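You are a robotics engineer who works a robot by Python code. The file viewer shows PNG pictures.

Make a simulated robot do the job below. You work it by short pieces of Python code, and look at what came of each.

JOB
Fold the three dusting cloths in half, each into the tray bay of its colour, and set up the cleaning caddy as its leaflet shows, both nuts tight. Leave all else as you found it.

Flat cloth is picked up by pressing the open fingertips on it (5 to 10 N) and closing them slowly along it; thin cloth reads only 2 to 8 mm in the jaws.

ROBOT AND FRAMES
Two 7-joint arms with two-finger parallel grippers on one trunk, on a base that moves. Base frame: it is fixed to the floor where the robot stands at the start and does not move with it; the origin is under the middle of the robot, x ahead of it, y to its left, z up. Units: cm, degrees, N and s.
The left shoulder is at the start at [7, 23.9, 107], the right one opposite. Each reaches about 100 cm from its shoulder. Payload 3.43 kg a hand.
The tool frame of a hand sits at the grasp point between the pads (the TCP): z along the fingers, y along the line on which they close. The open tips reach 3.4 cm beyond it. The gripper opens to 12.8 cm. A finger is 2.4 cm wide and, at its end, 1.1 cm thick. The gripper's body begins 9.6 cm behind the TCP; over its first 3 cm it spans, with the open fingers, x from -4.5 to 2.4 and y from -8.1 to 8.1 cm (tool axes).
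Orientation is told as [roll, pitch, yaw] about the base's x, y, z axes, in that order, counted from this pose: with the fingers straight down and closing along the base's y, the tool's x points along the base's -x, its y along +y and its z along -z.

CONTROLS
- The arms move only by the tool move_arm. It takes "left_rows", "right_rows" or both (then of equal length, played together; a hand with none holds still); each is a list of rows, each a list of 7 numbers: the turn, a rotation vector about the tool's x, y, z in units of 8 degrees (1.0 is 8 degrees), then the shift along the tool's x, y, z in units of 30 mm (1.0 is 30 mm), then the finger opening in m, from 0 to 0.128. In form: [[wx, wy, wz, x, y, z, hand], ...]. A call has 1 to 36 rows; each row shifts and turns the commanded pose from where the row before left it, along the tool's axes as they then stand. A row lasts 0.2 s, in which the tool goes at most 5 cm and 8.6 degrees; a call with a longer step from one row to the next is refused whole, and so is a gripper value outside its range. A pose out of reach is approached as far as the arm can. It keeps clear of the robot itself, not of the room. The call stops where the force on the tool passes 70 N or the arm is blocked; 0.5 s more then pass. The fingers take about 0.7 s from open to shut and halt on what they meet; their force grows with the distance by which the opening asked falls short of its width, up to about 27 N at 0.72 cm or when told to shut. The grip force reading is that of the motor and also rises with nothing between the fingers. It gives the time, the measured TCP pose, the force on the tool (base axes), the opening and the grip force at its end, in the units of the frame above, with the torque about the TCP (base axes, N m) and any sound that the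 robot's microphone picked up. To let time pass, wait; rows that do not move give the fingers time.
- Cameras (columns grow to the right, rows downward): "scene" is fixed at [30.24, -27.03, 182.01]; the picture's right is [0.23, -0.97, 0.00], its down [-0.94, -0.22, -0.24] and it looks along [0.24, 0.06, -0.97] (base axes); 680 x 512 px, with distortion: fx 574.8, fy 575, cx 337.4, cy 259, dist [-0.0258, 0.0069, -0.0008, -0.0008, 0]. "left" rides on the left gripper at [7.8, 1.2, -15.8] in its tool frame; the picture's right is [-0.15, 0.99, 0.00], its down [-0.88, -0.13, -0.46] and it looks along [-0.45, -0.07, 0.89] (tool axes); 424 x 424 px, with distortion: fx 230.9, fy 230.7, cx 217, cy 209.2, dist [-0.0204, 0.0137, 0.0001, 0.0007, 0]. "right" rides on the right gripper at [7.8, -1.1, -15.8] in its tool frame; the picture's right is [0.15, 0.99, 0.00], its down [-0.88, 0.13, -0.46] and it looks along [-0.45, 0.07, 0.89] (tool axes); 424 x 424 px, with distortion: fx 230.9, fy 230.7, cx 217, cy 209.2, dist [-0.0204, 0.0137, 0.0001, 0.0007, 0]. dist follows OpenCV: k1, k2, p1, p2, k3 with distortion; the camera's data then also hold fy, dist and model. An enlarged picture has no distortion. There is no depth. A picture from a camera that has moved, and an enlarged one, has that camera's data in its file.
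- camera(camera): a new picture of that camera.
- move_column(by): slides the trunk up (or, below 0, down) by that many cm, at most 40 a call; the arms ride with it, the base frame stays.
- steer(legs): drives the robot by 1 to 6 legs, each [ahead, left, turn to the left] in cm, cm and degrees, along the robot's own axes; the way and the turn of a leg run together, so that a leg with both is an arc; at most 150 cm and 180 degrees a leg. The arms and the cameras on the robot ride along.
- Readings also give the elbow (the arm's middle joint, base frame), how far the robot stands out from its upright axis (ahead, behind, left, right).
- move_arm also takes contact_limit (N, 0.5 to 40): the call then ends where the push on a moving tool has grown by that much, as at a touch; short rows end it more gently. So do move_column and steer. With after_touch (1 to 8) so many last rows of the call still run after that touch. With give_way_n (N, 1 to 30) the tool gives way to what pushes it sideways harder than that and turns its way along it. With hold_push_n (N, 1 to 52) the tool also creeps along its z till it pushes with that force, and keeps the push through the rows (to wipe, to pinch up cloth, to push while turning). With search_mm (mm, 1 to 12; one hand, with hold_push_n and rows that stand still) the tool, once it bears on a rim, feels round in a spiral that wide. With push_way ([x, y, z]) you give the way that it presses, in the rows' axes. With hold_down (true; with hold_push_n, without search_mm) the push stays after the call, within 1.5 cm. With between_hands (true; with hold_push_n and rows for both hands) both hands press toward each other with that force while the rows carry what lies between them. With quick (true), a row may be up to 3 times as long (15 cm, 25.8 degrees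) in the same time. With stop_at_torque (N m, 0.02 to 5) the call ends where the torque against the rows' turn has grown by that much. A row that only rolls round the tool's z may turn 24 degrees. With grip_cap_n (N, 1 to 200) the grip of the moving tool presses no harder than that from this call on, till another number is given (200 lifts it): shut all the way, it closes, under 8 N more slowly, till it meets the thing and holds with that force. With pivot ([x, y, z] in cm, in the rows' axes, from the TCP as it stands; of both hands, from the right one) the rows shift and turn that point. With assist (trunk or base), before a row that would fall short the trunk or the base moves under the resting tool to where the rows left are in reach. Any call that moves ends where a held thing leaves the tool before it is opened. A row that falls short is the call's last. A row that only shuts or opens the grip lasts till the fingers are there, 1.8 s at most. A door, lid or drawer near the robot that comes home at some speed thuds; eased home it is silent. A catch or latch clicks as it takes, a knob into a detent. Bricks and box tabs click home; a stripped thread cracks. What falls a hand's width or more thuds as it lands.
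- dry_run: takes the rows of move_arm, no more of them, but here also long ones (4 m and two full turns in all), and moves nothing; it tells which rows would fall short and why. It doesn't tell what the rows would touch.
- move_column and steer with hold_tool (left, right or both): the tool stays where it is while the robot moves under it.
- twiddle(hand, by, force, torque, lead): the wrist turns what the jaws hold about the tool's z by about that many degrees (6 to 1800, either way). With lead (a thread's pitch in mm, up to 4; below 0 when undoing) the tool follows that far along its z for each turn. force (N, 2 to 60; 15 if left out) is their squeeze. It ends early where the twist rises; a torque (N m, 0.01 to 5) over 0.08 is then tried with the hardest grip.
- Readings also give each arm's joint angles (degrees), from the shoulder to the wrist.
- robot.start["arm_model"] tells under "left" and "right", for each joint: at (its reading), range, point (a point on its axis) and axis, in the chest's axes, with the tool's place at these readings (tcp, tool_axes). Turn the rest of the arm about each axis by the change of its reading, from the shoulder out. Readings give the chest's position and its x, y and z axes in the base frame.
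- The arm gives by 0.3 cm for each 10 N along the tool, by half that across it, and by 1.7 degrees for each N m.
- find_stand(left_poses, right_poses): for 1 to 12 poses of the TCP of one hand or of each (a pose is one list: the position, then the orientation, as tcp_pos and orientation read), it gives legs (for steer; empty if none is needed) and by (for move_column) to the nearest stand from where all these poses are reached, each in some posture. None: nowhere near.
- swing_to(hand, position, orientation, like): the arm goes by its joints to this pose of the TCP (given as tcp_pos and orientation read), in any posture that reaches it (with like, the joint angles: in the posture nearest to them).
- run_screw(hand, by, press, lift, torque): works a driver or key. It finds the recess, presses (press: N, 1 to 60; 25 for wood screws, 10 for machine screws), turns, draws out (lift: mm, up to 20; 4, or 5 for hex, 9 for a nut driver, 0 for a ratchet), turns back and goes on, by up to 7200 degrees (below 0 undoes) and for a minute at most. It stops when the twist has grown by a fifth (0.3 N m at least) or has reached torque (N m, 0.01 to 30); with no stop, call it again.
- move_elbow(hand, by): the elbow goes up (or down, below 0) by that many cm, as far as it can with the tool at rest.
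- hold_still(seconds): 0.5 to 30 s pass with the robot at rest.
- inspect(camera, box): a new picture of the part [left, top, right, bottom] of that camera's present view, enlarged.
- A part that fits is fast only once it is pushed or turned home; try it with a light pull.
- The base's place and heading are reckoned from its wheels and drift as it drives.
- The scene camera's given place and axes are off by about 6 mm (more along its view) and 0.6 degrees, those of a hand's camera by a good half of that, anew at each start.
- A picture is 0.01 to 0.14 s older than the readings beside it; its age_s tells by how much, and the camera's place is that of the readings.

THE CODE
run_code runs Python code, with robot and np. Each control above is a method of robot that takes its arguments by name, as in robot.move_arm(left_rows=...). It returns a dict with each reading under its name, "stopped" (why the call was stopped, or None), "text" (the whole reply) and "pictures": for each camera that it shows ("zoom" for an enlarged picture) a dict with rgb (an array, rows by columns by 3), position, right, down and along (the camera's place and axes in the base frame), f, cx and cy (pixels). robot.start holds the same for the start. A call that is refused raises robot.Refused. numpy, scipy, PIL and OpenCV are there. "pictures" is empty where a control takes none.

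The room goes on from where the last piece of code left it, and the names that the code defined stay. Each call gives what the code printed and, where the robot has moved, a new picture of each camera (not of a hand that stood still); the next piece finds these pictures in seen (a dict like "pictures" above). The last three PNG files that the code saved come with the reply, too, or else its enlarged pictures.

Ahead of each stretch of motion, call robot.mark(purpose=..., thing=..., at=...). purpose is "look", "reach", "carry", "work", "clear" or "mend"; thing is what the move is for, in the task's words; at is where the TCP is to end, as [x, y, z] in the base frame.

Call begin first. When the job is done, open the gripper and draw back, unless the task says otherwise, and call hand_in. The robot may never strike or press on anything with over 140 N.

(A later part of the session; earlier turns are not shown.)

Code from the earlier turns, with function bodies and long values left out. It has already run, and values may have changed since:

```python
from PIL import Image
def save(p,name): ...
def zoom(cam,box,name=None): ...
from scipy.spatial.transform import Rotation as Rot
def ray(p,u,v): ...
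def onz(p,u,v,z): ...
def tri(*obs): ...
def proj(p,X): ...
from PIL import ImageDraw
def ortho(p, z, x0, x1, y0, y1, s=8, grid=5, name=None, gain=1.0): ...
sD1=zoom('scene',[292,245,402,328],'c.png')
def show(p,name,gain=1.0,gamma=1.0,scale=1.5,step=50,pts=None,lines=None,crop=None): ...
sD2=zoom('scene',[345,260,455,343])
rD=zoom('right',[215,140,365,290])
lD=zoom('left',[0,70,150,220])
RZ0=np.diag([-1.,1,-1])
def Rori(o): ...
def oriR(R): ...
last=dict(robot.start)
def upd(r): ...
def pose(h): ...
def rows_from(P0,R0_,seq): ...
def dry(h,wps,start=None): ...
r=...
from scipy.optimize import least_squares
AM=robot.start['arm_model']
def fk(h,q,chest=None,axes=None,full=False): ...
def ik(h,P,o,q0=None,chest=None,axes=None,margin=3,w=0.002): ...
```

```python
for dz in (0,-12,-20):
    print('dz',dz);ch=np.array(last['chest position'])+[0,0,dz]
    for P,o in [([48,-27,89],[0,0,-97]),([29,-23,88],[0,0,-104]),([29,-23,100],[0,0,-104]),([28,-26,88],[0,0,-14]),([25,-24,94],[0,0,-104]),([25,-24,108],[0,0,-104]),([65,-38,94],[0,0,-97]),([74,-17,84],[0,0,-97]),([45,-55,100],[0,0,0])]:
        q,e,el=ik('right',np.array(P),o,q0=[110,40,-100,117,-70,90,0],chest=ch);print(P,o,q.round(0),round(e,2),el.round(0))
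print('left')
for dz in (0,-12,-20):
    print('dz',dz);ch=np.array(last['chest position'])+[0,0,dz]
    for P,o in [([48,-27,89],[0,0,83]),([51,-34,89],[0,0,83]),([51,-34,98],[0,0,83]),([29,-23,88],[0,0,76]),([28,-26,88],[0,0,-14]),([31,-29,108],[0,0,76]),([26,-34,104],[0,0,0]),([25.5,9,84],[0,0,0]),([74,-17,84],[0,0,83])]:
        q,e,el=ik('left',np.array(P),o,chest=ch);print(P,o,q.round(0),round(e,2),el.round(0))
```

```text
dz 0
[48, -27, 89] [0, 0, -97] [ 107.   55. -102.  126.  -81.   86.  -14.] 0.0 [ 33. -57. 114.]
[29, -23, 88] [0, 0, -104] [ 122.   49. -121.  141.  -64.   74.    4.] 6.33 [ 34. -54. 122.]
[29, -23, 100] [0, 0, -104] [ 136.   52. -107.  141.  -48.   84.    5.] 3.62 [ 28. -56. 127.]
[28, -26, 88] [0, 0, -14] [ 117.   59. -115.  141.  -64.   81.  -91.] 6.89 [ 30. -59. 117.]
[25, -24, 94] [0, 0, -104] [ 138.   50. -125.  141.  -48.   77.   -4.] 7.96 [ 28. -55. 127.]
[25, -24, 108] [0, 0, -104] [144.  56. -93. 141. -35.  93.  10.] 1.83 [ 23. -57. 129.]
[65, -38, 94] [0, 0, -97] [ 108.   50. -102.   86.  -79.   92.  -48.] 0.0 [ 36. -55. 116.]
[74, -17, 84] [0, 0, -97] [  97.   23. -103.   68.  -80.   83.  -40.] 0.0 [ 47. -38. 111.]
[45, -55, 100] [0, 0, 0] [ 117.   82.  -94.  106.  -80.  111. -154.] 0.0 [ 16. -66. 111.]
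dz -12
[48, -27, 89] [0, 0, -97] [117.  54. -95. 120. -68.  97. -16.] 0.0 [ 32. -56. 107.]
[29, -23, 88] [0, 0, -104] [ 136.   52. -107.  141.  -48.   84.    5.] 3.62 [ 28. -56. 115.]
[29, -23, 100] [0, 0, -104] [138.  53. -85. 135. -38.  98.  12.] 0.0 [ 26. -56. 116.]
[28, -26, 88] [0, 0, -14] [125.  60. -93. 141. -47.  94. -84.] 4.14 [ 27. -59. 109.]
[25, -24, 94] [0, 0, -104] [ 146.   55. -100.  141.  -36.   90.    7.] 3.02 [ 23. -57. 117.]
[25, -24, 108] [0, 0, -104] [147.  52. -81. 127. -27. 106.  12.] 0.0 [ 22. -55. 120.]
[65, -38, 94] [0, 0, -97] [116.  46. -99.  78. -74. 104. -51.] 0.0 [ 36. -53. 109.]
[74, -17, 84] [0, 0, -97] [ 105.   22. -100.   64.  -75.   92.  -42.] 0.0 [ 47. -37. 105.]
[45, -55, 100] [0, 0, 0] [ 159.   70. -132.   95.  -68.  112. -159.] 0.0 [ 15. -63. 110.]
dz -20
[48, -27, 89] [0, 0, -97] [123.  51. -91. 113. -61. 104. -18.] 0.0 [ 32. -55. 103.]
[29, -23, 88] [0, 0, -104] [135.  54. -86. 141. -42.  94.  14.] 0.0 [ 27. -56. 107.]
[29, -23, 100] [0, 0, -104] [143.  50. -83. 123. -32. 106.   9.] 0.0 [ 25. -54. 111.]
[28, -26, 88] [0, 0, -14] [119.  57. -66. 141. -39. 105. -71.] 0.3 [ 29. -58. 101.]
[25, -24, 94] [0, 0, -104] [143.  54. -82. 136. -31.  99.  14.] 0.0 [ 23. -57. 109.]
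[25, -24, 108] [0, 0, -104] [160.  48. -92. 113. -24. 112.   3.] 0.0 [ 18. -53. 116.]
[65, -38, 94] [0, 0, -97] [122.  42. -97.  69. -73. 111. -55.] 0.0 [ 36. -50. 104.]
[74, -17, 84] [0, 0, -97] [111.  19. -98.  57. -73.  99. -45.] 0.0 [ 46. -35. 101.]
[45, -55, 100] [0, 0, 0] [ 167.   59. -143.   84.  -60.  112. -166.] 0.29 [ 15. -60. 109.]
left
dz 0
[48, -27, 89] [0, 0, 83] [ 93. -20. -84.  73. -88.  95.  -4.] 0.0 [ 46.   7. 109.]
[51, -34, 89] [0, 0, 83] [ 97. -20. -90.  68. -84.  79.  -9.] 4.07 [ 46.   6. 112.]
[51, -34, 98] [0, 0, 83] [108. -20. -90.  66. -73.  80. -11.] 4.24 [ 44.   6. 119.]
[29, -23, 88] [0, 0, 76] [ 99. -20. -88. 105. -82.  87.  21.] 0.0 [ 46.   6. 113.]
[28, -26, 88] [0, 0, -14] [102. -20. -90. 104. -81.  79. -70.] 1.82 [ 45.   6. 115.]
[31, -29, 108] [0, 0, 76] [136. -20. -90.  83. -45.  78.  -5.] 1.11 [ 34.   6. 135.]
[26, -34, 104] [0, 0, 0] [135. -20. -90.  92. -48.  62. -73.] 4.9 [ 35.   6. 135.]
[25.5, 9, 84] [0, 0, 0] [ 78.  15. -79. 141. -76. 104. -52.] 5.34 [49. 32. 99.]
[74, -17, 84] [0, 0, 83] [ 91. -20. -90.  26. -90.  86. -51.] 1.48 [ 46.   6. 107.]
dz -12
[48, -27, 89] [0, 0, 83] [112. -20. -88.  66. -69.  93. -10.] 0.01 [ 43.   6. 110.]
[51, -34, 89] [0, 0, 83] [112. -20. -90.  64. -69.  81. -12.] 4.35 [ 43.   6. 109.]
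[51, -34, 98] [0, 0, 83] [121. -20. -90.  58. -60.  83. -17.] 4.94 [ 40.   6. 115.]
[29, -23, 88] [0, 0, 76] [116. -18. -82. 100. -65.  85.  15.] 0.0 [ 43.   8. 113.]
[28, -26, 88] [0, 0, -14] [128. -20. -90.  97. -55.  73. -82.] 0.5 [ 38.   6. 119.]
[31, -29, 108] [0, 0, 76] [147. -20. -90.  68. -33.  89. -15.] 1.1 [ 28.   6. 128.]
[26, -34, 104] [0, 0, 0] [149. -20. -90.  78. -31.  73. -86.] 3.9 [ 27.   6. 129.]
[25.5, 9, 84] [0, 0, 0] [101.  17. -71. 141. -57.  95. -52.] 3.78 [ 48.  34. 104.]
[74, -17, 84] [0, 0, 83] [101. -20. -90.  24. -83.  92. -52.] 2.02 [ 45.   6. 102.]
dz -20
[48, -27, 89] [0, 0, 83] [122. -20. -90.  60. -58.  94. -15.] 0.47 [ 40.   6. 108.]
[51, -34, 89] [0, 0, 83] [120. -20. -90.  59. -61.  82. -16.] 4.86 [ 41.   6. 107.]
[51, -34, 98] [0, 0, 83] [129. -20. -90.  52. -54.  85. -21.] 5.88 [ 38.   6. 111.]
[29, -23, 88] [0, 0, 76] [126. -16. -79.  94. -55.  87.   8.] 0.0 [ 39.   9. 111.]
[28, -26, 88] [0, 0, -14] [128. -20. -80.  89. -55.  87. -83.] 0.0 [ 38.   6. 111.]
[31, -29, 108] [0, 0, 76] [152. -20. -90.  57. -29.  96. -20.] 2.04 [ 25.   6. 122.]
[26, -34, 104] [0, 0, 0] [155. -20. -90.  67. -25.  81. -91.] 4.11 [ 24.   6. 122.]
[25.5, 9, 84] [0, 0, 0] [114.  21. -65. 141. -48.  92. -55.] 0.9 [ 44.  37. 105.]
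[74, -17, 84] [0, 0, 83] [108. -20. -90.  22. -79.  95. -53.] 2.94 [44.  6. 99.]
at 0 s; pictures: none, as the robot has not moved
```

```python
z1=zoom('scene',[0,330,340,512]);show(z1,'a.png',gain=1.5,gamma=.8,scale=1.3,step=0)
S=robot.camera(camera='scene')['pictures']['scene']
L=[]
for zz in(107,115,125):
    L.append([[x,y,zz] for x,y in [(0,-15),(10,-15),(10,15),(0,15)]])
    print(zz,onz(S,100,467,zz),onz(S,195,487,zz),onz(S,0,480,zz),onz(S,210,511,zz))
for zz in (0,20,30): print(zz,onz(S,130,420,zz),onz(S,115,450,zz),onz(S,318,490,zz))
```

```text
107 [ 15.86  -0.15 107.  ] [ 16.37 -12.31 107.  ] [ 11.45  11.48 107.  ] [ 14.14 -14.88 107.  ]
115 [ 17.39  -3.02 115.  ] [ 17.85 -13.88 115.  ] [ 13.46   7.37 115.  ] [ 15.86 -16.17 115.  ]
125 [ 19.31  -6.6  125.  ] [ 19.7  -15.84 125.  ] [ 15.96   2.24 125.  ] [ 18.   -17.79 125.  ]
0 [10.54 33.59  0.  ] [ 1.07 35.31  0.  ] [  4.24 -27.24   0.  ]
20 [12.7  26.93 20.  ] [ 4.28 28.46 20.  ] [  7.1  -27.21  20.  ]
30 [13.78 23.6  30.  ] [ 5.88 25.04 30.  ] [  8.53 -27.2   30.  ]
at 0 s; pictures: a.png
```

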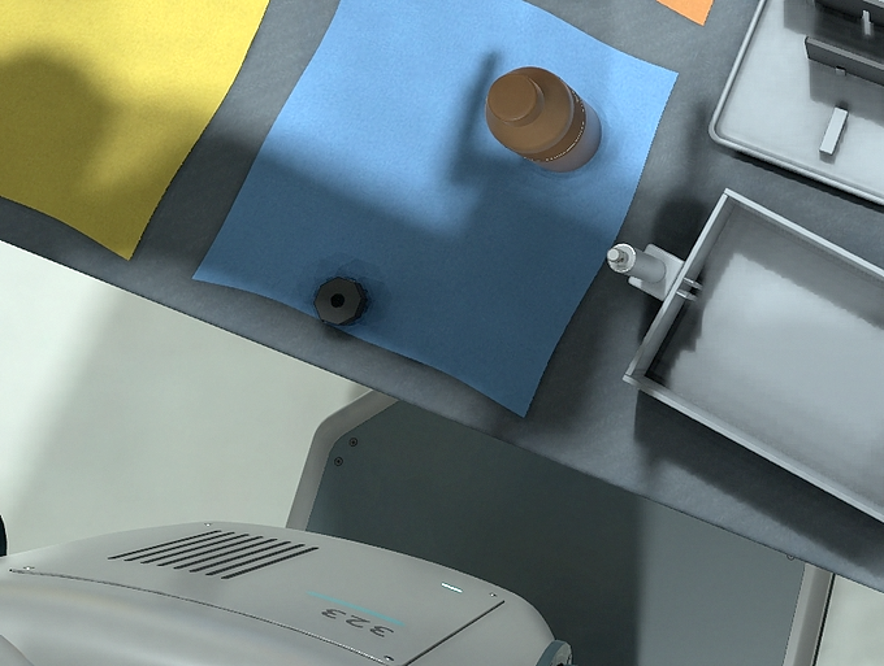

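```python
for a,b in [((208,524),(493,595)),((27,571),(388,658))]:
    for zz in range(95,135,5):
        A=onz(z1,a[0]/1.3,a[1]/1.3,zz);B=onz(z1,b[0]/1.3,b[1]/1.3,zz);print(zz,A,B)
for u,v in[(0,240),(390,395),(640,497),(884,600)]: print('edge',onz(z1,u/1.3,v/1.3,80.7))
```

```text
95 [12.91  7.13 95.  ] [13.   -9.38 95.  ]
100 [ 13.91   5.16 100.  ] [ 13.99 -10.4  100.  ]
105 [ 14.9   3.2 105. ] [ 14.98 -11.41 105.  ]
110 [ 15.9    1.24 110.  ] [ 15.97 -12.42 110.  ]
115 [ 16.9   -0.72 115.  ] [ 16.96 -13.44 115.  ]
120 [ 17.89  -2.69 120.  ] [ 17.95 -14.45 120.  ]
125 [ 18.89  -4.65 125.  ] [ 18.95 -15.47 125.  ]
130 [ 19.88  -6.61 130.  ] [ 19.94 -16.48 130.  ]
95 [ 8.3  16.04 95.  ] [ 8.61 -4.74 95.  ]
100 [  9.56  13.56 100.  ] [  9.86  -6.02 100.  ]
105 [ 10.82  11.09 105.  ] [ 11.1  -7.3 105. ]
110 [ 12.08   8.61 110.  ] [ 12.34  -8.58 110.  ]
115 [ 13.34   6.14 115.  ] [ 13.58  -9.86 115.  ]
120 [ 14.6    3.66 120.  ] [ 14.83 -11.15 120.  ]
125 [ 15.86   1.19 125.  ] [ 16.07 -12.43 125.  ]
130 [ 17.13  -1.29 130.  ] [ 17.31 -13.71 130.  ]
edge [24.09 32.57 80.7 ]
edge [20.46  3.73 80.7 ]
edge [ 18.07 -14.06  80.7 ]
edge [ 15.61 -30.94  80.7 ]
at 0 s; pictures: none, as the robot has not moved
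```

```python
def Z(p,u,v,s): return (p,(u+.5)/s-.5,(v+.5)/s-.5)
print('long L top',tri((sD1,114,213),Z(lD,557,483,2)))
print('long R top',tri((sD2,430,356),Z(rD,232,270,2)))
print('long L bot',tri((sD1,116,260),Z(lD,652,426,2),Z(rD,706,338,2)))
print('long R bot',tri((sD2,407,393),Z(rD,204,203,2)))
print('A L top',tri((sD1,43,41),Z(lD,738,637,2)))
print('A R top',tri((sD1,464,195),Z(lD,230,640,2)))
print('B L top',tri((sD1,498,208),Z(lD,188,640,2),Z(rD,446,441,2)))
print('B R top',tri((sD2,599,273),Z(rD,79,351,2)))
print('B R bot',tri((sD2,566,307),Z(rD,72,283,2)))
print('A L bot',tri((sD1,55,95),Z(lD,801,567,2)))
q0=np.array(last['right_joint angles'])
for dz,P in((0,[47,-27,106]),(-20,[47,-27,103])):
    ch=np.array(last['chest position'])+[0,0,dz]
    qs,e,el=ik('right',np.array(last['right_tcp_pos']),[0,0,0],chest=ch);print(qs,e,el)
    q1,e,el=ik('right',np.array(P),[0,0,-97],q0=[120,50,-102,120,-70,86,-14],chest=ch);print(q1,e,el)
    for t in np.linspace(0,1,7):
        p,R,pts=fk('right',qs+(q1-qs)*t,ch,full=True);print(p,oriR(R),pts[3])
```

```text
long L top (array([ 49.1 , -17.95,  86.59]), [0.14, 0.14])
long R top (array([ 46.72, -36.51,  86.29]), [0.06, 0.06])
long L bot (array([ 48.86, -17.87,  80.99]), [0.17, 0.24, 0.09])
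long R bot (array([ 46.51, -36.65,  80.6 ]), [0.08, 0.08])
A L top (array([ 53.23, -14.89,  86.99]), [0.08, 0.08])
A R top (array([ 51.68, -27.19,  86.58]), [0.03, 0.03])
B L top (array([ 51.56, -28.28,  86.4 ]), [0.1, 0.07, 0.07])
B R top (array([ 50.05, -40.61,  86.29]), [0.12, 0.12])
B R bot (array([ 49.97, -40.63,  80.85]), [0.11, 0.11])
A L bot (array([ 53.1 , -14.94,  81.62]), [0.15, 0.15])
[  -4.01  119.45   21.82  116.87  -56.35   90.5  -146.19] 1.5656187962570544e-05 [ 11.62 -60.5  128.77]
[126.97  52.45 -99.81 117.3  -61.13  97.38 -18.21] 0.00020763765092816805 [ 30.28 -55.79 123.72]
[ 41.08 -44.03 107.27] [-0. -0. -0.] [ 11.62 -60.5  128.77]
[ 38.21 -48.18 104.34] [ 10.71   2.11 -27.88] [  6.02 -64.44 120.79]
[ 38.67 -46.93 100.33] [ 17.38  12.74 -46.08] [  6.71 -66.43 112.18]
[ 41.55 -41.68  98.28] [ 15.48  23.11 -57.8 ] [ 12.72 -66.37 106.73]
[ 44.56 -34.9   99.09] [  6.72  25.43 -68.79] [ 21.1  -64.39 106.96]
[ 46.34 -29.29 101.88] [ -1.34  16.48 -81.08] [ 28.04 -60.74 113.22]
[ 47. -27. 106.] [  0.   0. -97.] [ 30.28 -55.79 123.72]
[  -3.17  133.63   31.27   89.79  -43.23  109.3  -157.88] 0.0007325111337945085 [ 11.54 -53.63 117.5 ]
[140.34  44.07 -98.43  96.13 -49.95 112.   -25.63] 0.0008511422589049594 [ 28.49 -51.27 112.04]
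[ 41.08 -44.03 107.27] [-0. -0. -0.] [ 11.54 -53.63 117.5 ]
[ 34.18 -55.   102.69] [ 15.69   1.88 -31.88] [  2.6  -61.1  107.75]
[ 34.04 -57.74  94.43] [ 25.77  17.51 -48.87] [  2.61 -65.55  95.95]
[ 39.7  -52.84  89.6 ] [ 23.6   32.45 -56.51] [ 10.52 -66.58  88.48]
[ 45.77 -43.35  90.97] [ 10.2   35.56 -66.01] [ 21.39 -64.21  89.42]
[ 48.25 -33.5   96.35] [ -2.25  22.42 -78.97] [ 28.91 -58.87  98.62]
[ 47. -27. 103.] [  0.   0. -97.] [ 28.49 -51.27 112.04]
at 0 s; pictures: none, as the robot has not moved
```

```python
ch=np.array(last['chest position'])
q1,e,el=ik('right',np.array([47.9,-27.2,114]),[0,0,-97.3],q0=[130,50,-100,117,-60,97,-18],chest=ch);print(q1,e,el)
print(ik('left',np.array(last['left_tcp_pos']),[0,0,0],chest=ch+[0,0,-20]))
for t in np.linspace(0,1,7):
    p,R,pts=fk('right',q0+(q1-q0)*t,ch,full=True);print(p,oriR(R),pts[3])
robot.mark(purpose='reach',thing='long divider',at=[47.9,-27.2,87])
def rep(r,h=None):
    upd(r)
    s='stopped=%s t=%s'%(r.get('stopped'),r.get('clock'))
    for hh in ([h] if h else ['left','right']):
        s+='\n %s pos %s ori %s F %s T %s w %s gf %s\n   q %s elbow %s'%(hh,*[r.get(hh+'_'+k) for k in('tcp_pos','orientation','ft_force','torque','grip_width','grasp_force','joint angles','elbow')])
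    known=('stopped','text','clock','pictures','chest axes','stands out')
    for k,v in r.items():
        if k not in known and not k.startswith(('left_','right_')): s+='\n %s: %s'%(k,v)
    print(s);return r
try:
    r=rep(robot.swing_to(hand='right',position=[47.9,-27.2,114],orientation=[0,0,-97.3],like=[float(x) for x in q1]))
    print(r['text'])
except robot.Refused as ex: print('refused',ex)
```

```text
[133.14  48.79 -98.78 107.18 -55.59 104.26 -22.12] 0.00022617219412503288 [ 29.75 -53.89 127.52]
(array([ 120.88,    7.45,  -76.29,   77.14,  -61.92,  112.  , -100.95]), np.float64(0.001067547190268506), array([ 43.47,  26.51, 109.6 ]))
[ 40.72 -43.77 107.54] [ 0.05 -0.17 -0.  ] [ 11.34 -60.51 128.8 ]
[ 38.11 -48.32 105.42] [ 12.28   2.27 -28.  ] [  5.78 -64.58 120.33]
[ 39.01 -47.43 102.16] [ 19.84  14.05 -45.16] [  7.09 -66.51 111.49]
[ 42.48 -42.42 101.12] [ 17.87  25.28 -55.56] [ 13.96 -66.19 106.52]
[ 45.96 -35.71 103.33] [  7.94  27.62 -66.32] [ 22.77 -63.76 107.99]
[ 47.81 -29.95 107.87] [ -1.37  17.62 -79.53] [ 29.17 -59.52 115.84]
[ 47.9 -27.2 114. ] [  0.    0.  -97.3] [ 29.75 -53.89 127.52]
refused it found no way there; nothing moved
at 0 s; pictures: scene
```

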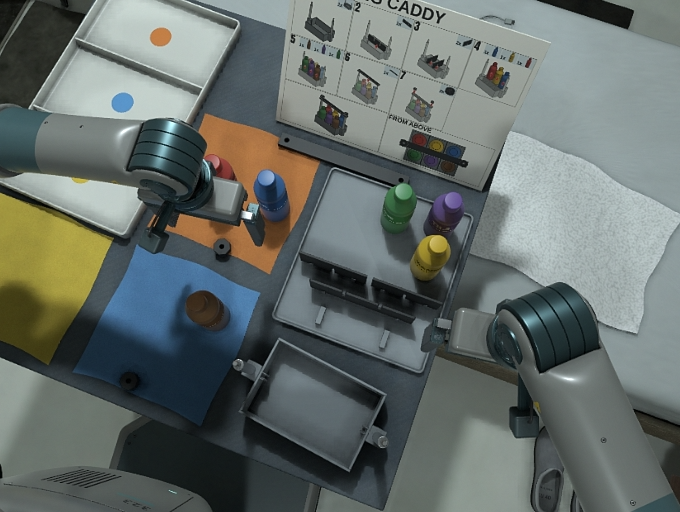

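```python
res=[]
for zt in(100,104,108,112,116):
  for j1 in(80,95,110,125,140):
    for j3 in (-60,-80,-100,-120):
        q1,e,el=ik('right',np.array([47.9,-27.2,zt]),[0,0,-97.3],q0=[j1,50,j3,117,-60,97,-18],chest=ch,margin=4)
        if e>0.05: continue
        P=np.array([fk('right',q0+(q1-q0)*t,ch)[0] for t in np.linspace(0,1,15)])
        res.append((zt,round(min(zt,107.5)-P[:,2].min(),1),P[:,2].min().round(1),q1.round(0),el.round(0)))
for zt in(100,104,108,112,116):
    rr=sorted([x for x in res if x[0]==zt],key=lambda x:x[1])
    for x in rr[:2]+rr[-1:]:print(x)
```

```text
(100, np.float64(4.4), np.float64(95.6), array([ 95.,  52., -67., 121., -73., 111., -10.]), array([ 35., -56., 111.]))
(100, np.float64(4.4), np.float64(95.6), array([100.,  53., -73., 121., -72., 107., -12.]), array([ 35., -56., 113.]))
(100, np.float64(4.8), np.float64(95.2), array([ 133.,   51., -118.,  121.,  -64.,   84.,  -21.]), array([ 29., -55., 126.]))
(104, np.float64(6.3), np.float64(97.7), array([103.,  52., -71., 118., -68., 111., -12.]), array([ 35., -56., 114.]))
(104, np.float64(6.3), np.float64(97.7), array([104.,  52., -72., 118., -68., 111., -12.]), array([ 35., -56., 115.]))
(104, np.float64(6.9), np.float64(97.1), array([ 136.,   50., -116.,  118.,  -60.,   88.,  -23.]), array([ 29., -55., 127.]))
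(108, np.float64(8.0), np.float64(99.5), array([111.,  51., -76., 114., -64., 111., -13.]), array([ 34., -55., 118.]))
(108, np.float64(8.0), np.float64(99.5), array([111.,  51., -76., 114., -64., 111., -13.]), array([ 34., -55., 118.]))
(108, np.float64(8.9), np.float64(98.6), array([ 139.,   49., -115.,  114.,  -57.,   92.,  -25.]), array([ 28., -54., 129.]))
(112, np.float64(6.6), np.float64(100.9), array([119.,  50., -82., 110., -60., 111., -16.]), array([ 33., -54., 122.]))
(112, np.float64(6.6), np.float64(100.9), array([119.,  50., -82., 110., -60., 111., -16.]), array([ 33., -54., 122.]))
(112, np.float64(7.4), np.float64(100.1), array([ 141.,   48., -113.,  110.,  -53.,   96.,  -26.]), array([ 27., -54., 130.]))
(116, np.float64(5.5), np.float64(102.0), array([127.,  48., -88., 105., -57., 111., -19.]), array([ 32., -53., 126.]))
(116, np.float64(5.5), np.float64(102.0), array([127.,  48., -88., 105., -57., 111., -19.]), array([ 32., -53., 126.]))
(116, np.float64(6.4), np.float64(101.1), array([ 144.,   46., -112.,  105.,  -51.,  100.,  -28.]), array([ 27., -53., 132.]))
at 0 s; pictures: none, as the robot has not moved
```

```python
def grip_pts(h,w=12.8):
    pts=[]
    for s in(-1,1):
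        for z in np.linspace(3.4,-9.6,6):
            for x in(-1.2,1.2): pts+=[[x,s*w/2,z],[x,s*(w/2+1.7),z]]
        for x in(-4.5,2.4):
            for z in(-9.6,-12.6,-15): pts.append([x,s*8.1,z]);pts.append([x,0,z])
    cy=1.2 if h=='left' else -1.1
    for dx in(-2,2.5):
        for dy in(-2.2,2.2):
            for dz in(1.5,-2.5):pts.append([7.8+dx,cy+dy,-15.8+dz])
    return np.array(pts)
def cyl_d(P,c,r,top):
    dr=np.maximum(np.hypot(P[:,0]-c[0],P[:,1]-c[1])-r,0);dz=np.maximum(P[:,2]-top,0);return np.hypot(dr,dz).min()
q1,e,el=ik('right',np.array([47.9,-27.2,100]),[0,0,-97.3],q0=[110,53,-85,121,-70,100,-14],chest=ch);print(q1,e,el)
for t in np.linspace(0,1,11):
    p,R,pts=fk('right',q0+(q1-q0)*t,ch,full=True);G=grip_pts('right')@R.T+p
    print(p,oriR(R),pts[3],pts[5],'post %.1f yellow %.1f minz %.1f'%(cyl_d(G,(26.4,-34.4),1,102),cyl_d(G,(56.5,-37),2.7,95),G[:,2].min()))
```

```text
[109.16  54.3  -86.03 120.69 -70.14 100.79 -14.04] 1.0066531214176966e-05 [ 33.08 -56.68 116.21]
[ 40.72 -43.77 107.54] [ 0.05 -0.17 -0.  ] [ 11.34 -60.51 128.8 ] [ 40.65 -43.8  131.14] post 12.4 yellow 15.0 minz 104.1
[ 38.87 -46.92 105.77] [  5.09  -0.12 -17.44] [  7.84 -63.01 124.44] [ 38.19 -48.9  129.27] post 13.5 yellow 14.0 minz 101.7
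[ 37.88 -48.28 103.19] [  9.92   3.17 -32.18] [  6.16 -64.88 119.42] [ 36.8  -52.41 126.4 ] post 14.8 yellow 12.8 minz 98.4
[ 37.96 -47.95 100.4 ] [ 12.89   8.63 -44.04] [  6.39 -66.09 114.38] [ 36.78 -54.14 123.15] post 16.1 yellow 11.0 minz 95.2
[ 39.   -46.14  97.98] [ 13.25  14.57 -53.54] [  8.44 -66.62 109.94] [ 38.08 -54.   120.21] post 13.7 yellow 8.5 minz 92.7
[ 40.68 -43.2   96.32] [ 11.06  19.35 -61.59] [ 11.98 -66.47 106.67] [ 40.34 -52.1  118.18] post 10.8 yellow 5.7 minz 91.3
[ 42.59 -39.56  95.59] [  6.98  21.64 -68.92] [ 16.53 -65.65 104.99] [ 43.02 -48.65 117.37] post 8.7 yellow 3.2 minz 91.1
[ 44.39 -35.7   95.75] [  2.31  20.64 -75.85] [ 21.52 -64.2  105.16] [ 45.5  -43.99 117.82] post 8.7 yellow 1.9 minz 91.8
[ 45.88 -32.09  96.63] [ -1.33  16.2  -82.5 ] [ 26.33 -62.18 107.21] [ 47.28 -38.55 119.29] post 10.5 yellow 3.0 minz 92.9
[ 47.03 -29.15  98.07] [ -2.48   8.91 -89.31] [ 30.35 -59.65 111.01] [ 48.09 -32.79 121.37] post 12.1 yellow 4.7 minz 94.2
[ 47.9 -27.2 100. ] [  0.   -0.  -97.3] [ 33.08 -56.68 116.21] [ 47.9 -27.2 123.6] post 14.1 yellow 5.2 minz 96.6
at 0 s; pictures: none, as the robot has not moved
```

```python
for zt in(118,120,122):
    q1,e,el=ik('right',np.array([47.9,-27.2,zt]),[0,0,-97.3],q0=[125,48,-85,105,-57,111,-19],chest=ch,margin=4)
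    P=[fk('right',q0+(q1-q0)*t,ch) for t in np.linspace(0,1,15)]
    G=np.vstack([grip_pts('right')@R.T+p for p,R in P])
    print(zt,q1,e,el,min(p[2] for p,R in P),cyl_d(G,(26.4,-34.4),1,102),cyl_d(G,(56.5,-37),2.7,95))
q1,e,el=ik('right',np.array([47.9,-27.2,120]),[0,0,-97.3],q0=[125,48,-85,105,-57,111,-19],chest=ch,margin=4)
try:
    r=rep(robot.swing_to(hand='right',position=[47.9,-27.2,120],orientation=[0,0,-97.3],like=[float(x) for x in q1]))
    print(r['text'])
except robot.Refused as ex: print('refused',ex)
```

```text
118 [131.46  46.99 -91.65 102.   -54.81 111.   -21.38] 0.0003363085700127819 [ 30.8  -52.89 127.78] 102.38717657722937 10.968933854470528 6.808198774348326
120 [135.49  45.72 -95.31  99.19 -52.96 111.   -23.67] 0.0005719897765911984 [ 29.85 -52.19 129.7 ] 102.68958301394125 11.467805922171001 7.46905663394456
122 [139.49  44.25 -99.21  96.21 -51.06 111.   -26.21] 0.0008352551568703141 [ 28.83 -51.38 131.62] 102.9322628730959 12.038988677412418 7.982964753962312
refused it found no way there; nothing moved
at 0 s; pictures: scene
```

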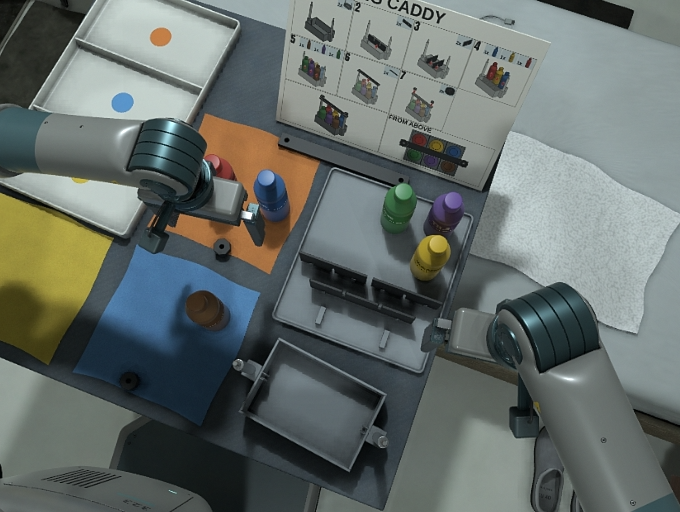

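```python
res=[]
for P in([44,-38,101],[42,-42,101],[45,-34,101],[44,-42,102],[42,-38,102],[40,-46,101],[44,-32,101],[43,-36,100]):
  for yaw in(-60,-97):
    for g in([90,60,-60],[110,60,-90],[130,60,-120]):
        q1,e,el=ik('right',np.array(P,float),[0,0,yaw],q0=g+[120,-70,100,-30],chest=ch,margin=6)
        if e>0.05: continue
        PP=[fk('right',q0+(q1-q0)*t,ch) for t in np.linspace(0,1,15)]
        G=np.vstack([grip_pts('right')@R.T+p for p,R in PP])
        res.append((P,yaw,round(P[2]-min(p[2] for p,R in PP),1),round(cyl_d(G,(26.4,-34.4),1,102),1),round(cyl_d(G,(56.5,-37),2.7,95),1),q1.round(0),el.round(0)))
for x in res: print(*x)
```

```text
[44, -38, 101] -60 3.4 11.0 3.7 [106.  69. -78. 122. -70. 109. -63.] [ 24. -63. 113.]
[44, -38, 101] -60 3.6 11.0 3.7 [112.  70. -86. 122. -69. 107. -64.] [ 24. -63. 114.]
[44, -38, 101] -60 4.5 10.9 3.7 [ 133.   68. -112.  122.  -67.   98.  -67.] [ 21. -63. 119.]
[44, -38, 101] -97 3.4 8.0 2.8 [106.  69. -78. 122. -70. 109. -26.] [ 24. -63. 113.]
[44, -38, 101] -97 3.7 7.9 2.7 [114.  70. -89. 122. -69. 106. -27.] [ 23. -63. 114.]
[44, -38, 101] -97 4.7 7.9 2.3 [ 136.   68. -115.  122.  -67.   97.  -31.] [ 21. -62. 119.]
[42, -42, 101] -60 3.0 12.3 5.2 [113.  75. -85. 123. -70. 109. -69.] [ 20. -64. 113.]
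[42, -42, 101] -60 3.0 12.3 5.2 [113.  75. -86. 123. -70. 109. -69.] [ 20. -64. 113.]
[42, -42, 101] -60 4.1 12.2 5.0 [ 136.   75. -112.  123.  -68.  102.  -72.] [ 18. -64. 116.]
[42, -42, 101] -97 3.0 8.4 5.8 [113.  75. -85. 123. -70. 109. -32.] [ 20. -64. 113.]
[42, -42, 101] -97 3.1 8.4 5.7 [115.  75. -88. 123. -70. 108. -32.] [ 20. -64. 113.]
[42, -42, 101] -97 4.2 8.3 4.8 [ 138.   74. -115.  123.  -68.  102.  -35.] [ 18. -64. 117.]
[45, -34, 101] -60 3.8 10.1 4.7 [103.  64. -74. 123. -70. 109. -57.] [ 28. -61. 113.]
[45, -34, 101] -60 4.0 10.0 5.0 [112.  64. -86. 123. -69. 104. -58.] [ 27. -61. 115.]
[45, -34, 101] -60 4.7 10.0 5.2 [ 131.   63. -110.  123.  -66.   94.  -63.] [ 24. -61. 121.]
[45, -34, 101] -97 3.8 7.4 1.8 [103.  64. -74. 123. -70. 109. -20.] [ 28. -61. 113.]
[45, -34, 101] -97 4.1 7.5 1.8 [114.  64. -89. 123. -68. 103. -22.] [ 27. -61. 116.]
[45, -34, 101] -97 4.8 7.7 2.0 [ 134.   62. -114.  123.  -65.   93.  -26.] [ 24. -60. 122.]
[44, -42, 102] -60 3.9 12.4 4.1 [115.  73. -88. 119. -70. 109. -71.] [ 21. -64. 114.]
[44, -42, 102] -60 3.9 12.4 4.1 [115.  73. -88. 119. -70. 109. -71.] [ 21. -64. 114.]
[44, -42, 102] -60 4.9 12.4 3.6 [ 135.   72. -112.  119.  -68.  102.  -74.] [ 19. -64. 117.]
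[44, -42, 102] -97 3.9 9.9 4.5 [115.  73. -88. 119. -70. 109. -34.] [ 21. -64. 114.]
[44, -42, 102] -97 3.9 9.9 4.5 [115.  73. -88. 119. -70. 109. -34.] [ 21. -64. 114.]
[44, -42, 102] -97 5.1 9.7 3.2 [ 137.   72. -115.  119.  -68.  101.  -37.] [ 19. -64. 118.]
[42, -38, 102] -60 3.6 9.4 5.7 [111.  71. -81. 125. -67. 109. -62.] [ 23. -63. 113.]
[42, -38, 102] -60 3.7 9.4 5.7 [114.  71. -85. 125. -67. 108. -62.] [ 23. -63. 114.]
[42, -38, 102] -60 4.6 9.4 5.7 [ 135.   70. -111.  125.  -65.  100.  -66.] [ 20. -63. 119.]
[42, -38, 102] -97 3.6 6.4 4.9 [111.  71. -81. 125. -67. 109. -25.] [ 23. -63. 113.]
[42, -38, 102] -97 3.8 6.4 4.8 [116.  71. -87. 125. -67. 107. -26.] [ 22. -63. 115.]
[42, -38, 102] -97 4.7 6.4 4.1 [ 138.   69. -114.  125.  -65.   99.  -29.] [ 20. -63. 119.]
[40, -46, 101] -60 3.0 12.3 8.4 [ 129.   81. -102.  122.  -70.  109.  -76.] [ 15. -66. 113.]
[40, -46, 101] -60 3.0 12.3 8.4 [ 129.   81. -102.  122.  -70.  109.  -76.] [ 15. -66. 113.]
[40, -46, 101] -60 3.5 12.3 8.1 [ 138.   80. -112.  122.  -70.  107.  -77.] [ 15. -66. 114.]
[40, -46, 101] -97 3.0 10.0 9.2 [ 129.   81. -102.  122.  -70.  109.  -39.] [ 15. -66. 113.]
[40, -46, 101] -97 3.0 10.0 9.2 [ 129.   81. -102.  122.  -70.  109.  -39.] [ 15. -66. 113.]
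[40, -46, 101] -97 3.5 10.0 8.7 [ 139.   80. -114.  122.  -70.  107.  -40.] [ 15. -66. 114.]
[44, -32, 101] -60 3.8 8.5 6.3 [102.  62. -72. 125. -69. 109. -52.] [ 29. -60. 113.]
[44, -32, 101] -60 4.0 8.6 6.6 [112.  63. -85. 125. -67. 103. -54.] [ 28. -60. 116.]
[44, -32, 101] -60 4.5 8.9 7.2 [ 131.   61. -110.  125.  -65.   93.  -59.] [ 25. -60. 121.]
[44, -32, 101] -97 3.8 6.3 3.2 [102.  62. -72. 125. -69. 109. -15.] [ 29. -60. 113.]
[44, -32, 101] -97 4.1 6.4 3.3 [115.  63. -89. 125. -67. 102. -18.] [ 28. -60. 116.]
[44, -32, 101] -97 4.6 6.9 3.7 [ 134.   61. -114.  125.  -64.   91.  -23.] [ 25. -60. 122.]
[43, -36, 100] -60 2.9 9.1 4.7 [101.  68. -73. 126. -70. 109. -58.] [ 25. -62. 112.]
[43, -36, 100] -60 3.1 9.1 4.7 [112.  69. -86. 126. -69. 105. -60.] [ 24. -62. 114.]
[43, -36, 100] -60 3.9 9.1 4.7 [ 132.   67. -112.  126.  -67.   96.  -63.] [ 22. -62. 119.]
[43, -36, 100] -97 2.9 6.4 3.2 [101.  68. -73. 126. -70. 109. -21.] [ 25. -62. 112.]
[43, -36, 100] -97 3.2 6.5 3.2 [114.  69. -89. 126. -69. 104. -23.] [ 24. -63. 115.]
[43, -36, 100] -97 4.1 6.6 2.9 [ 135.   67. -115.  126.  -67.   94.  -27.] [ 22. -62. 120.]
at 0 s; pictures: none, as the robot has not moved
```

```python
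q1,e,el=ik('right',np.array([44,-32,101.]),[0,0,-60],q0=[110,60,-88,120,-70,100,-50],chest=ch,margin=6)
try:
    r=rep(robot.swing_to(hand='right',position=[44,-32,101],orientation=[0,0,-60],like=[float(x) for x in q1]))
    print(r['text'])
except robot.Refused as ex: print('refused',ex)
```

```text
stopped=None t=6.7
 left pos [52.1, -3.05, 100.04] ori [0.2, 0.1, 0.1] F [0.2, -0.1, 0.0] T [-0.01, -0.01, 0.02] w 12.8 gf 0.0
   q [98.9, 11.6, -74.6, 99.7, -78.3, 105.3, -89.2] elbow [48.82, 29.55, 114.25]
 right pos [44.04, -31.92, 100.98] ori [0.2, -0.1, -59.7] F [0.5, -0.1, 0.3] T [0.0, -0.03, 0.01] w 12.81 gf 0.1
   q [109.9, 62.4, -82.1, 126.0, -67.4, 104.6, -53.1] elbow [28.15, -60.29, 114.8]
 trunk travel left (down, up): [-55.0, 39.0]
 robot x, y, heading: [-0.06, 0.05, 0.0]
 chest position: [0.46, 0.0, 106.87]
clock: 6.7
left_tcp_pos: [52.1, -3.05, 100.04]
left_orientation: [0.2, 0.1, 0.1]
left_ft_force: [0.2, -0.1, 0.0]
left_torque: [-0.01, -0.01, 0.02]
left_grip_width: 12.8
left_grasp_force: 0.0
left_joint angles: [98.9, 11.6, -74.6, 99.7, -78.3, 105.3, -89.2]
left_elbow: [48.82, 29.55, 114.25]
right_tcp_pos: [44.04, -31.92, 100.98]
right_orientation: [0.2, -0.1, -59.7]
right_ft_force: [0.5, -0.1, 0.3]
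right_torque: [0.0, -0.03, 0.01]
right_grip_width: 12.81
right_grasp_force: 0.1
right_joint angles: [109.9, 62.4, -82.1, 126.0, -67.4, 104.6, -53.1]
right_elbow: [28.15, -60.29, 114.8]
trunk travel left (down, up): [-55.0, 39.0]
robot x, y, heading: [-0.06, 0.05, 0.0]
stands out: [58.6, 29.9, 35.8, 67.9]
chest position: [0.46, 0.0, 106.87]
chest axes: [[1.0, 0.0, -0.0039], [0.0, 1.0, 0.0015], [0.0039, -0.0015, 1.0]]
at 7 s; pictures: scene, right
```

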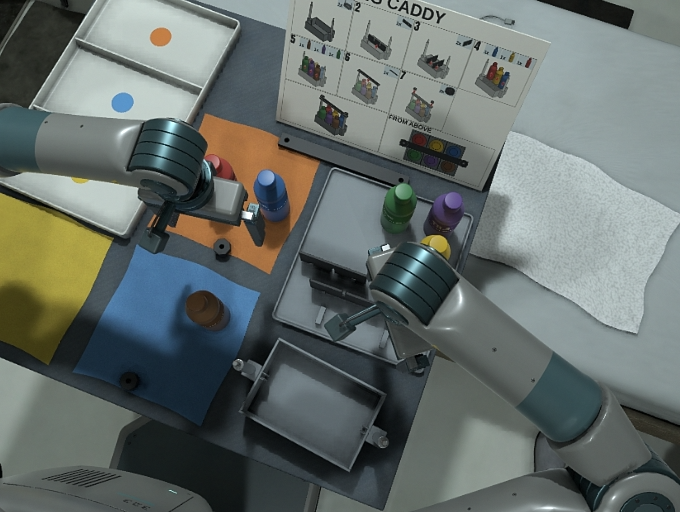

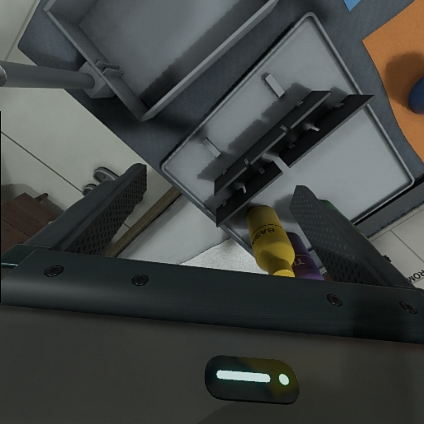

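```python
r1a=zoom('right',[195,65,385,255])
r1b=zoom('right',[30,0,190,160])
r1c=zoom('right',[260,0,424,164])
show(r1a,'a.png',gain=2,gamma=0.7,scale=2,step=0)
show(r1b,'b.png',gain=2,gamma=0.7,scale=2,step=0)
show(r1c,'c.png',gain=1.6,gamma=0.7,scale=2,step=0)
```

```text
at 7 s; pictures: a.png, b.png, c.png
```

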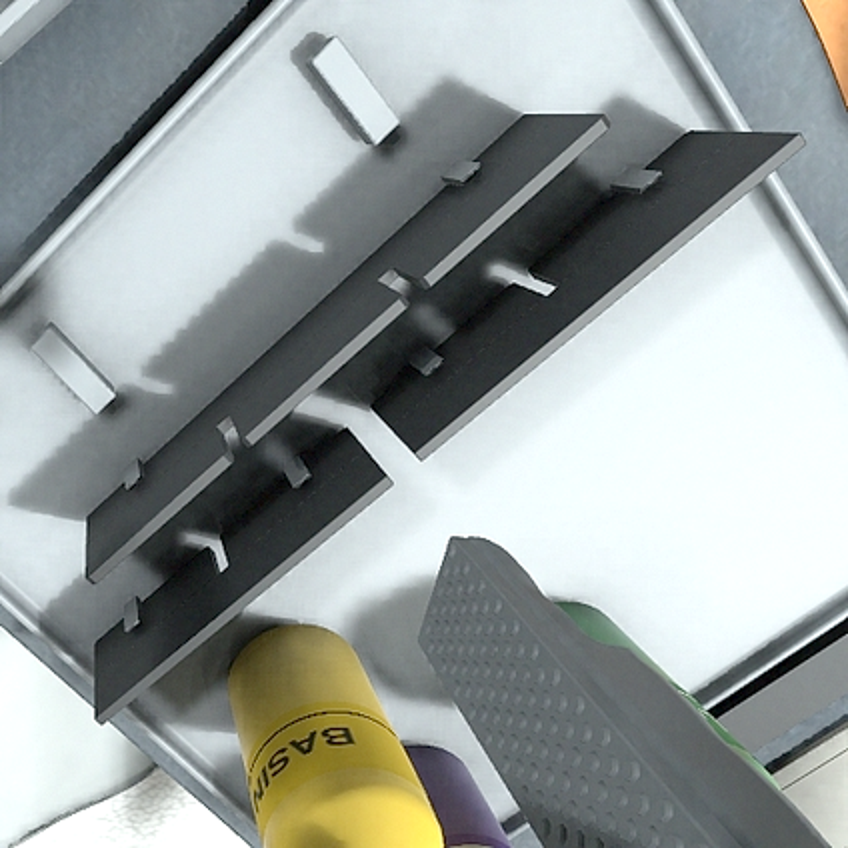

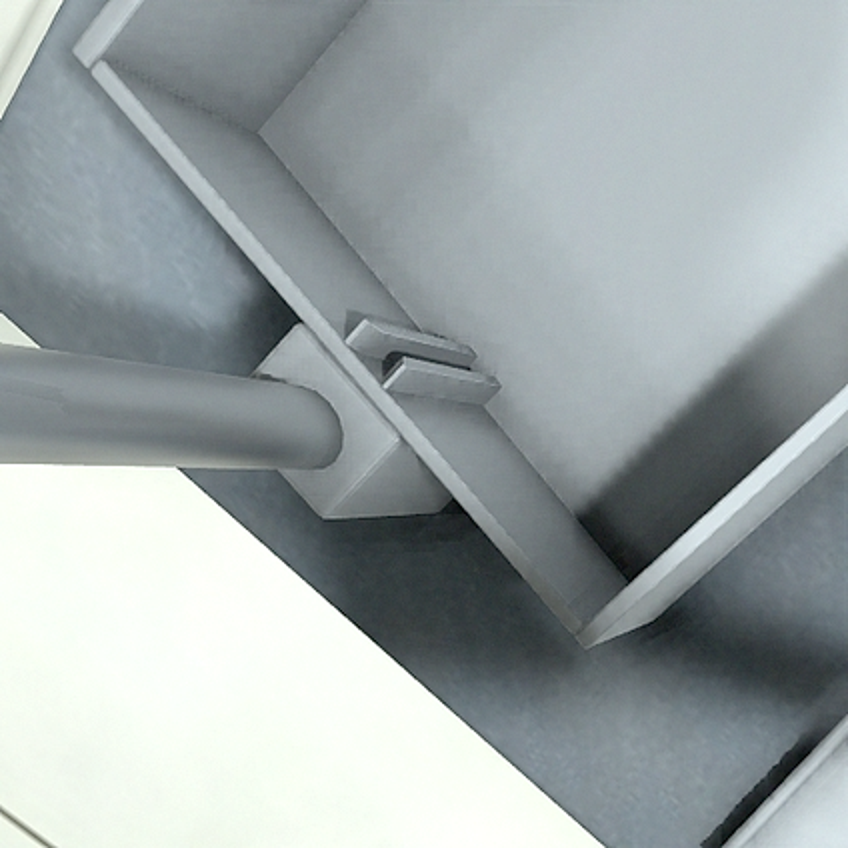

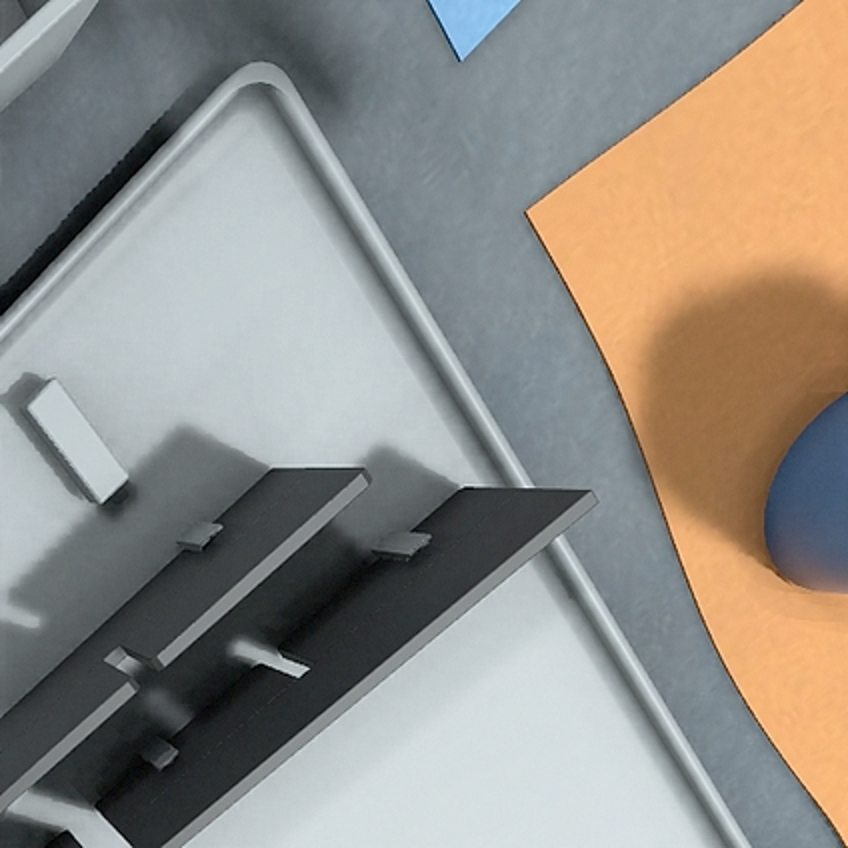

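```python
rf1=zoom('right',[110,140,180,210]);rf2=zoom('right',[265,165,335,235])
lf1=zoom('left',[105,165,175,235]);lf2=zoom('left',[260,145,330,215])
def T2W(h,P):
    p,R=pose(h);return np.array(P)@R.T+p
tips=lambda w,s:[[1.2,s*w/2,3.4],[-1.2,s*w/2,3.4],[1.2,s*w/2,0],[-1.2,s*w/2,0]]
ims=[]
for p,h,s in((rf1,'right',-1),(rf2,'right',1),(lf1,'left',-1),(lf2,'left',1)):
    show(p,'t.png',gain=2,gamma=.7,scale=1.2,step=50,pts=T2W(h,tips(12.8,s)));ims.append(Image.open('t.png').copy())
def mont(ims,name,cols=2):
    w=max(i.size[0] for i in ims);h=max(i.size[1] for i in ims);rows=(len(ims)+cols-1)//cols
    M=Image.new('RGB',(w*cols,h*rows))
    for k,i in enumerate(ims):M.paste(i,((k%cols)*w,(k//cols)*h))
    M.save(name)
import os;os.remove('t.png')
mont(ims,'a.png')
```

```text
at 7 s; pictures: a.png
```

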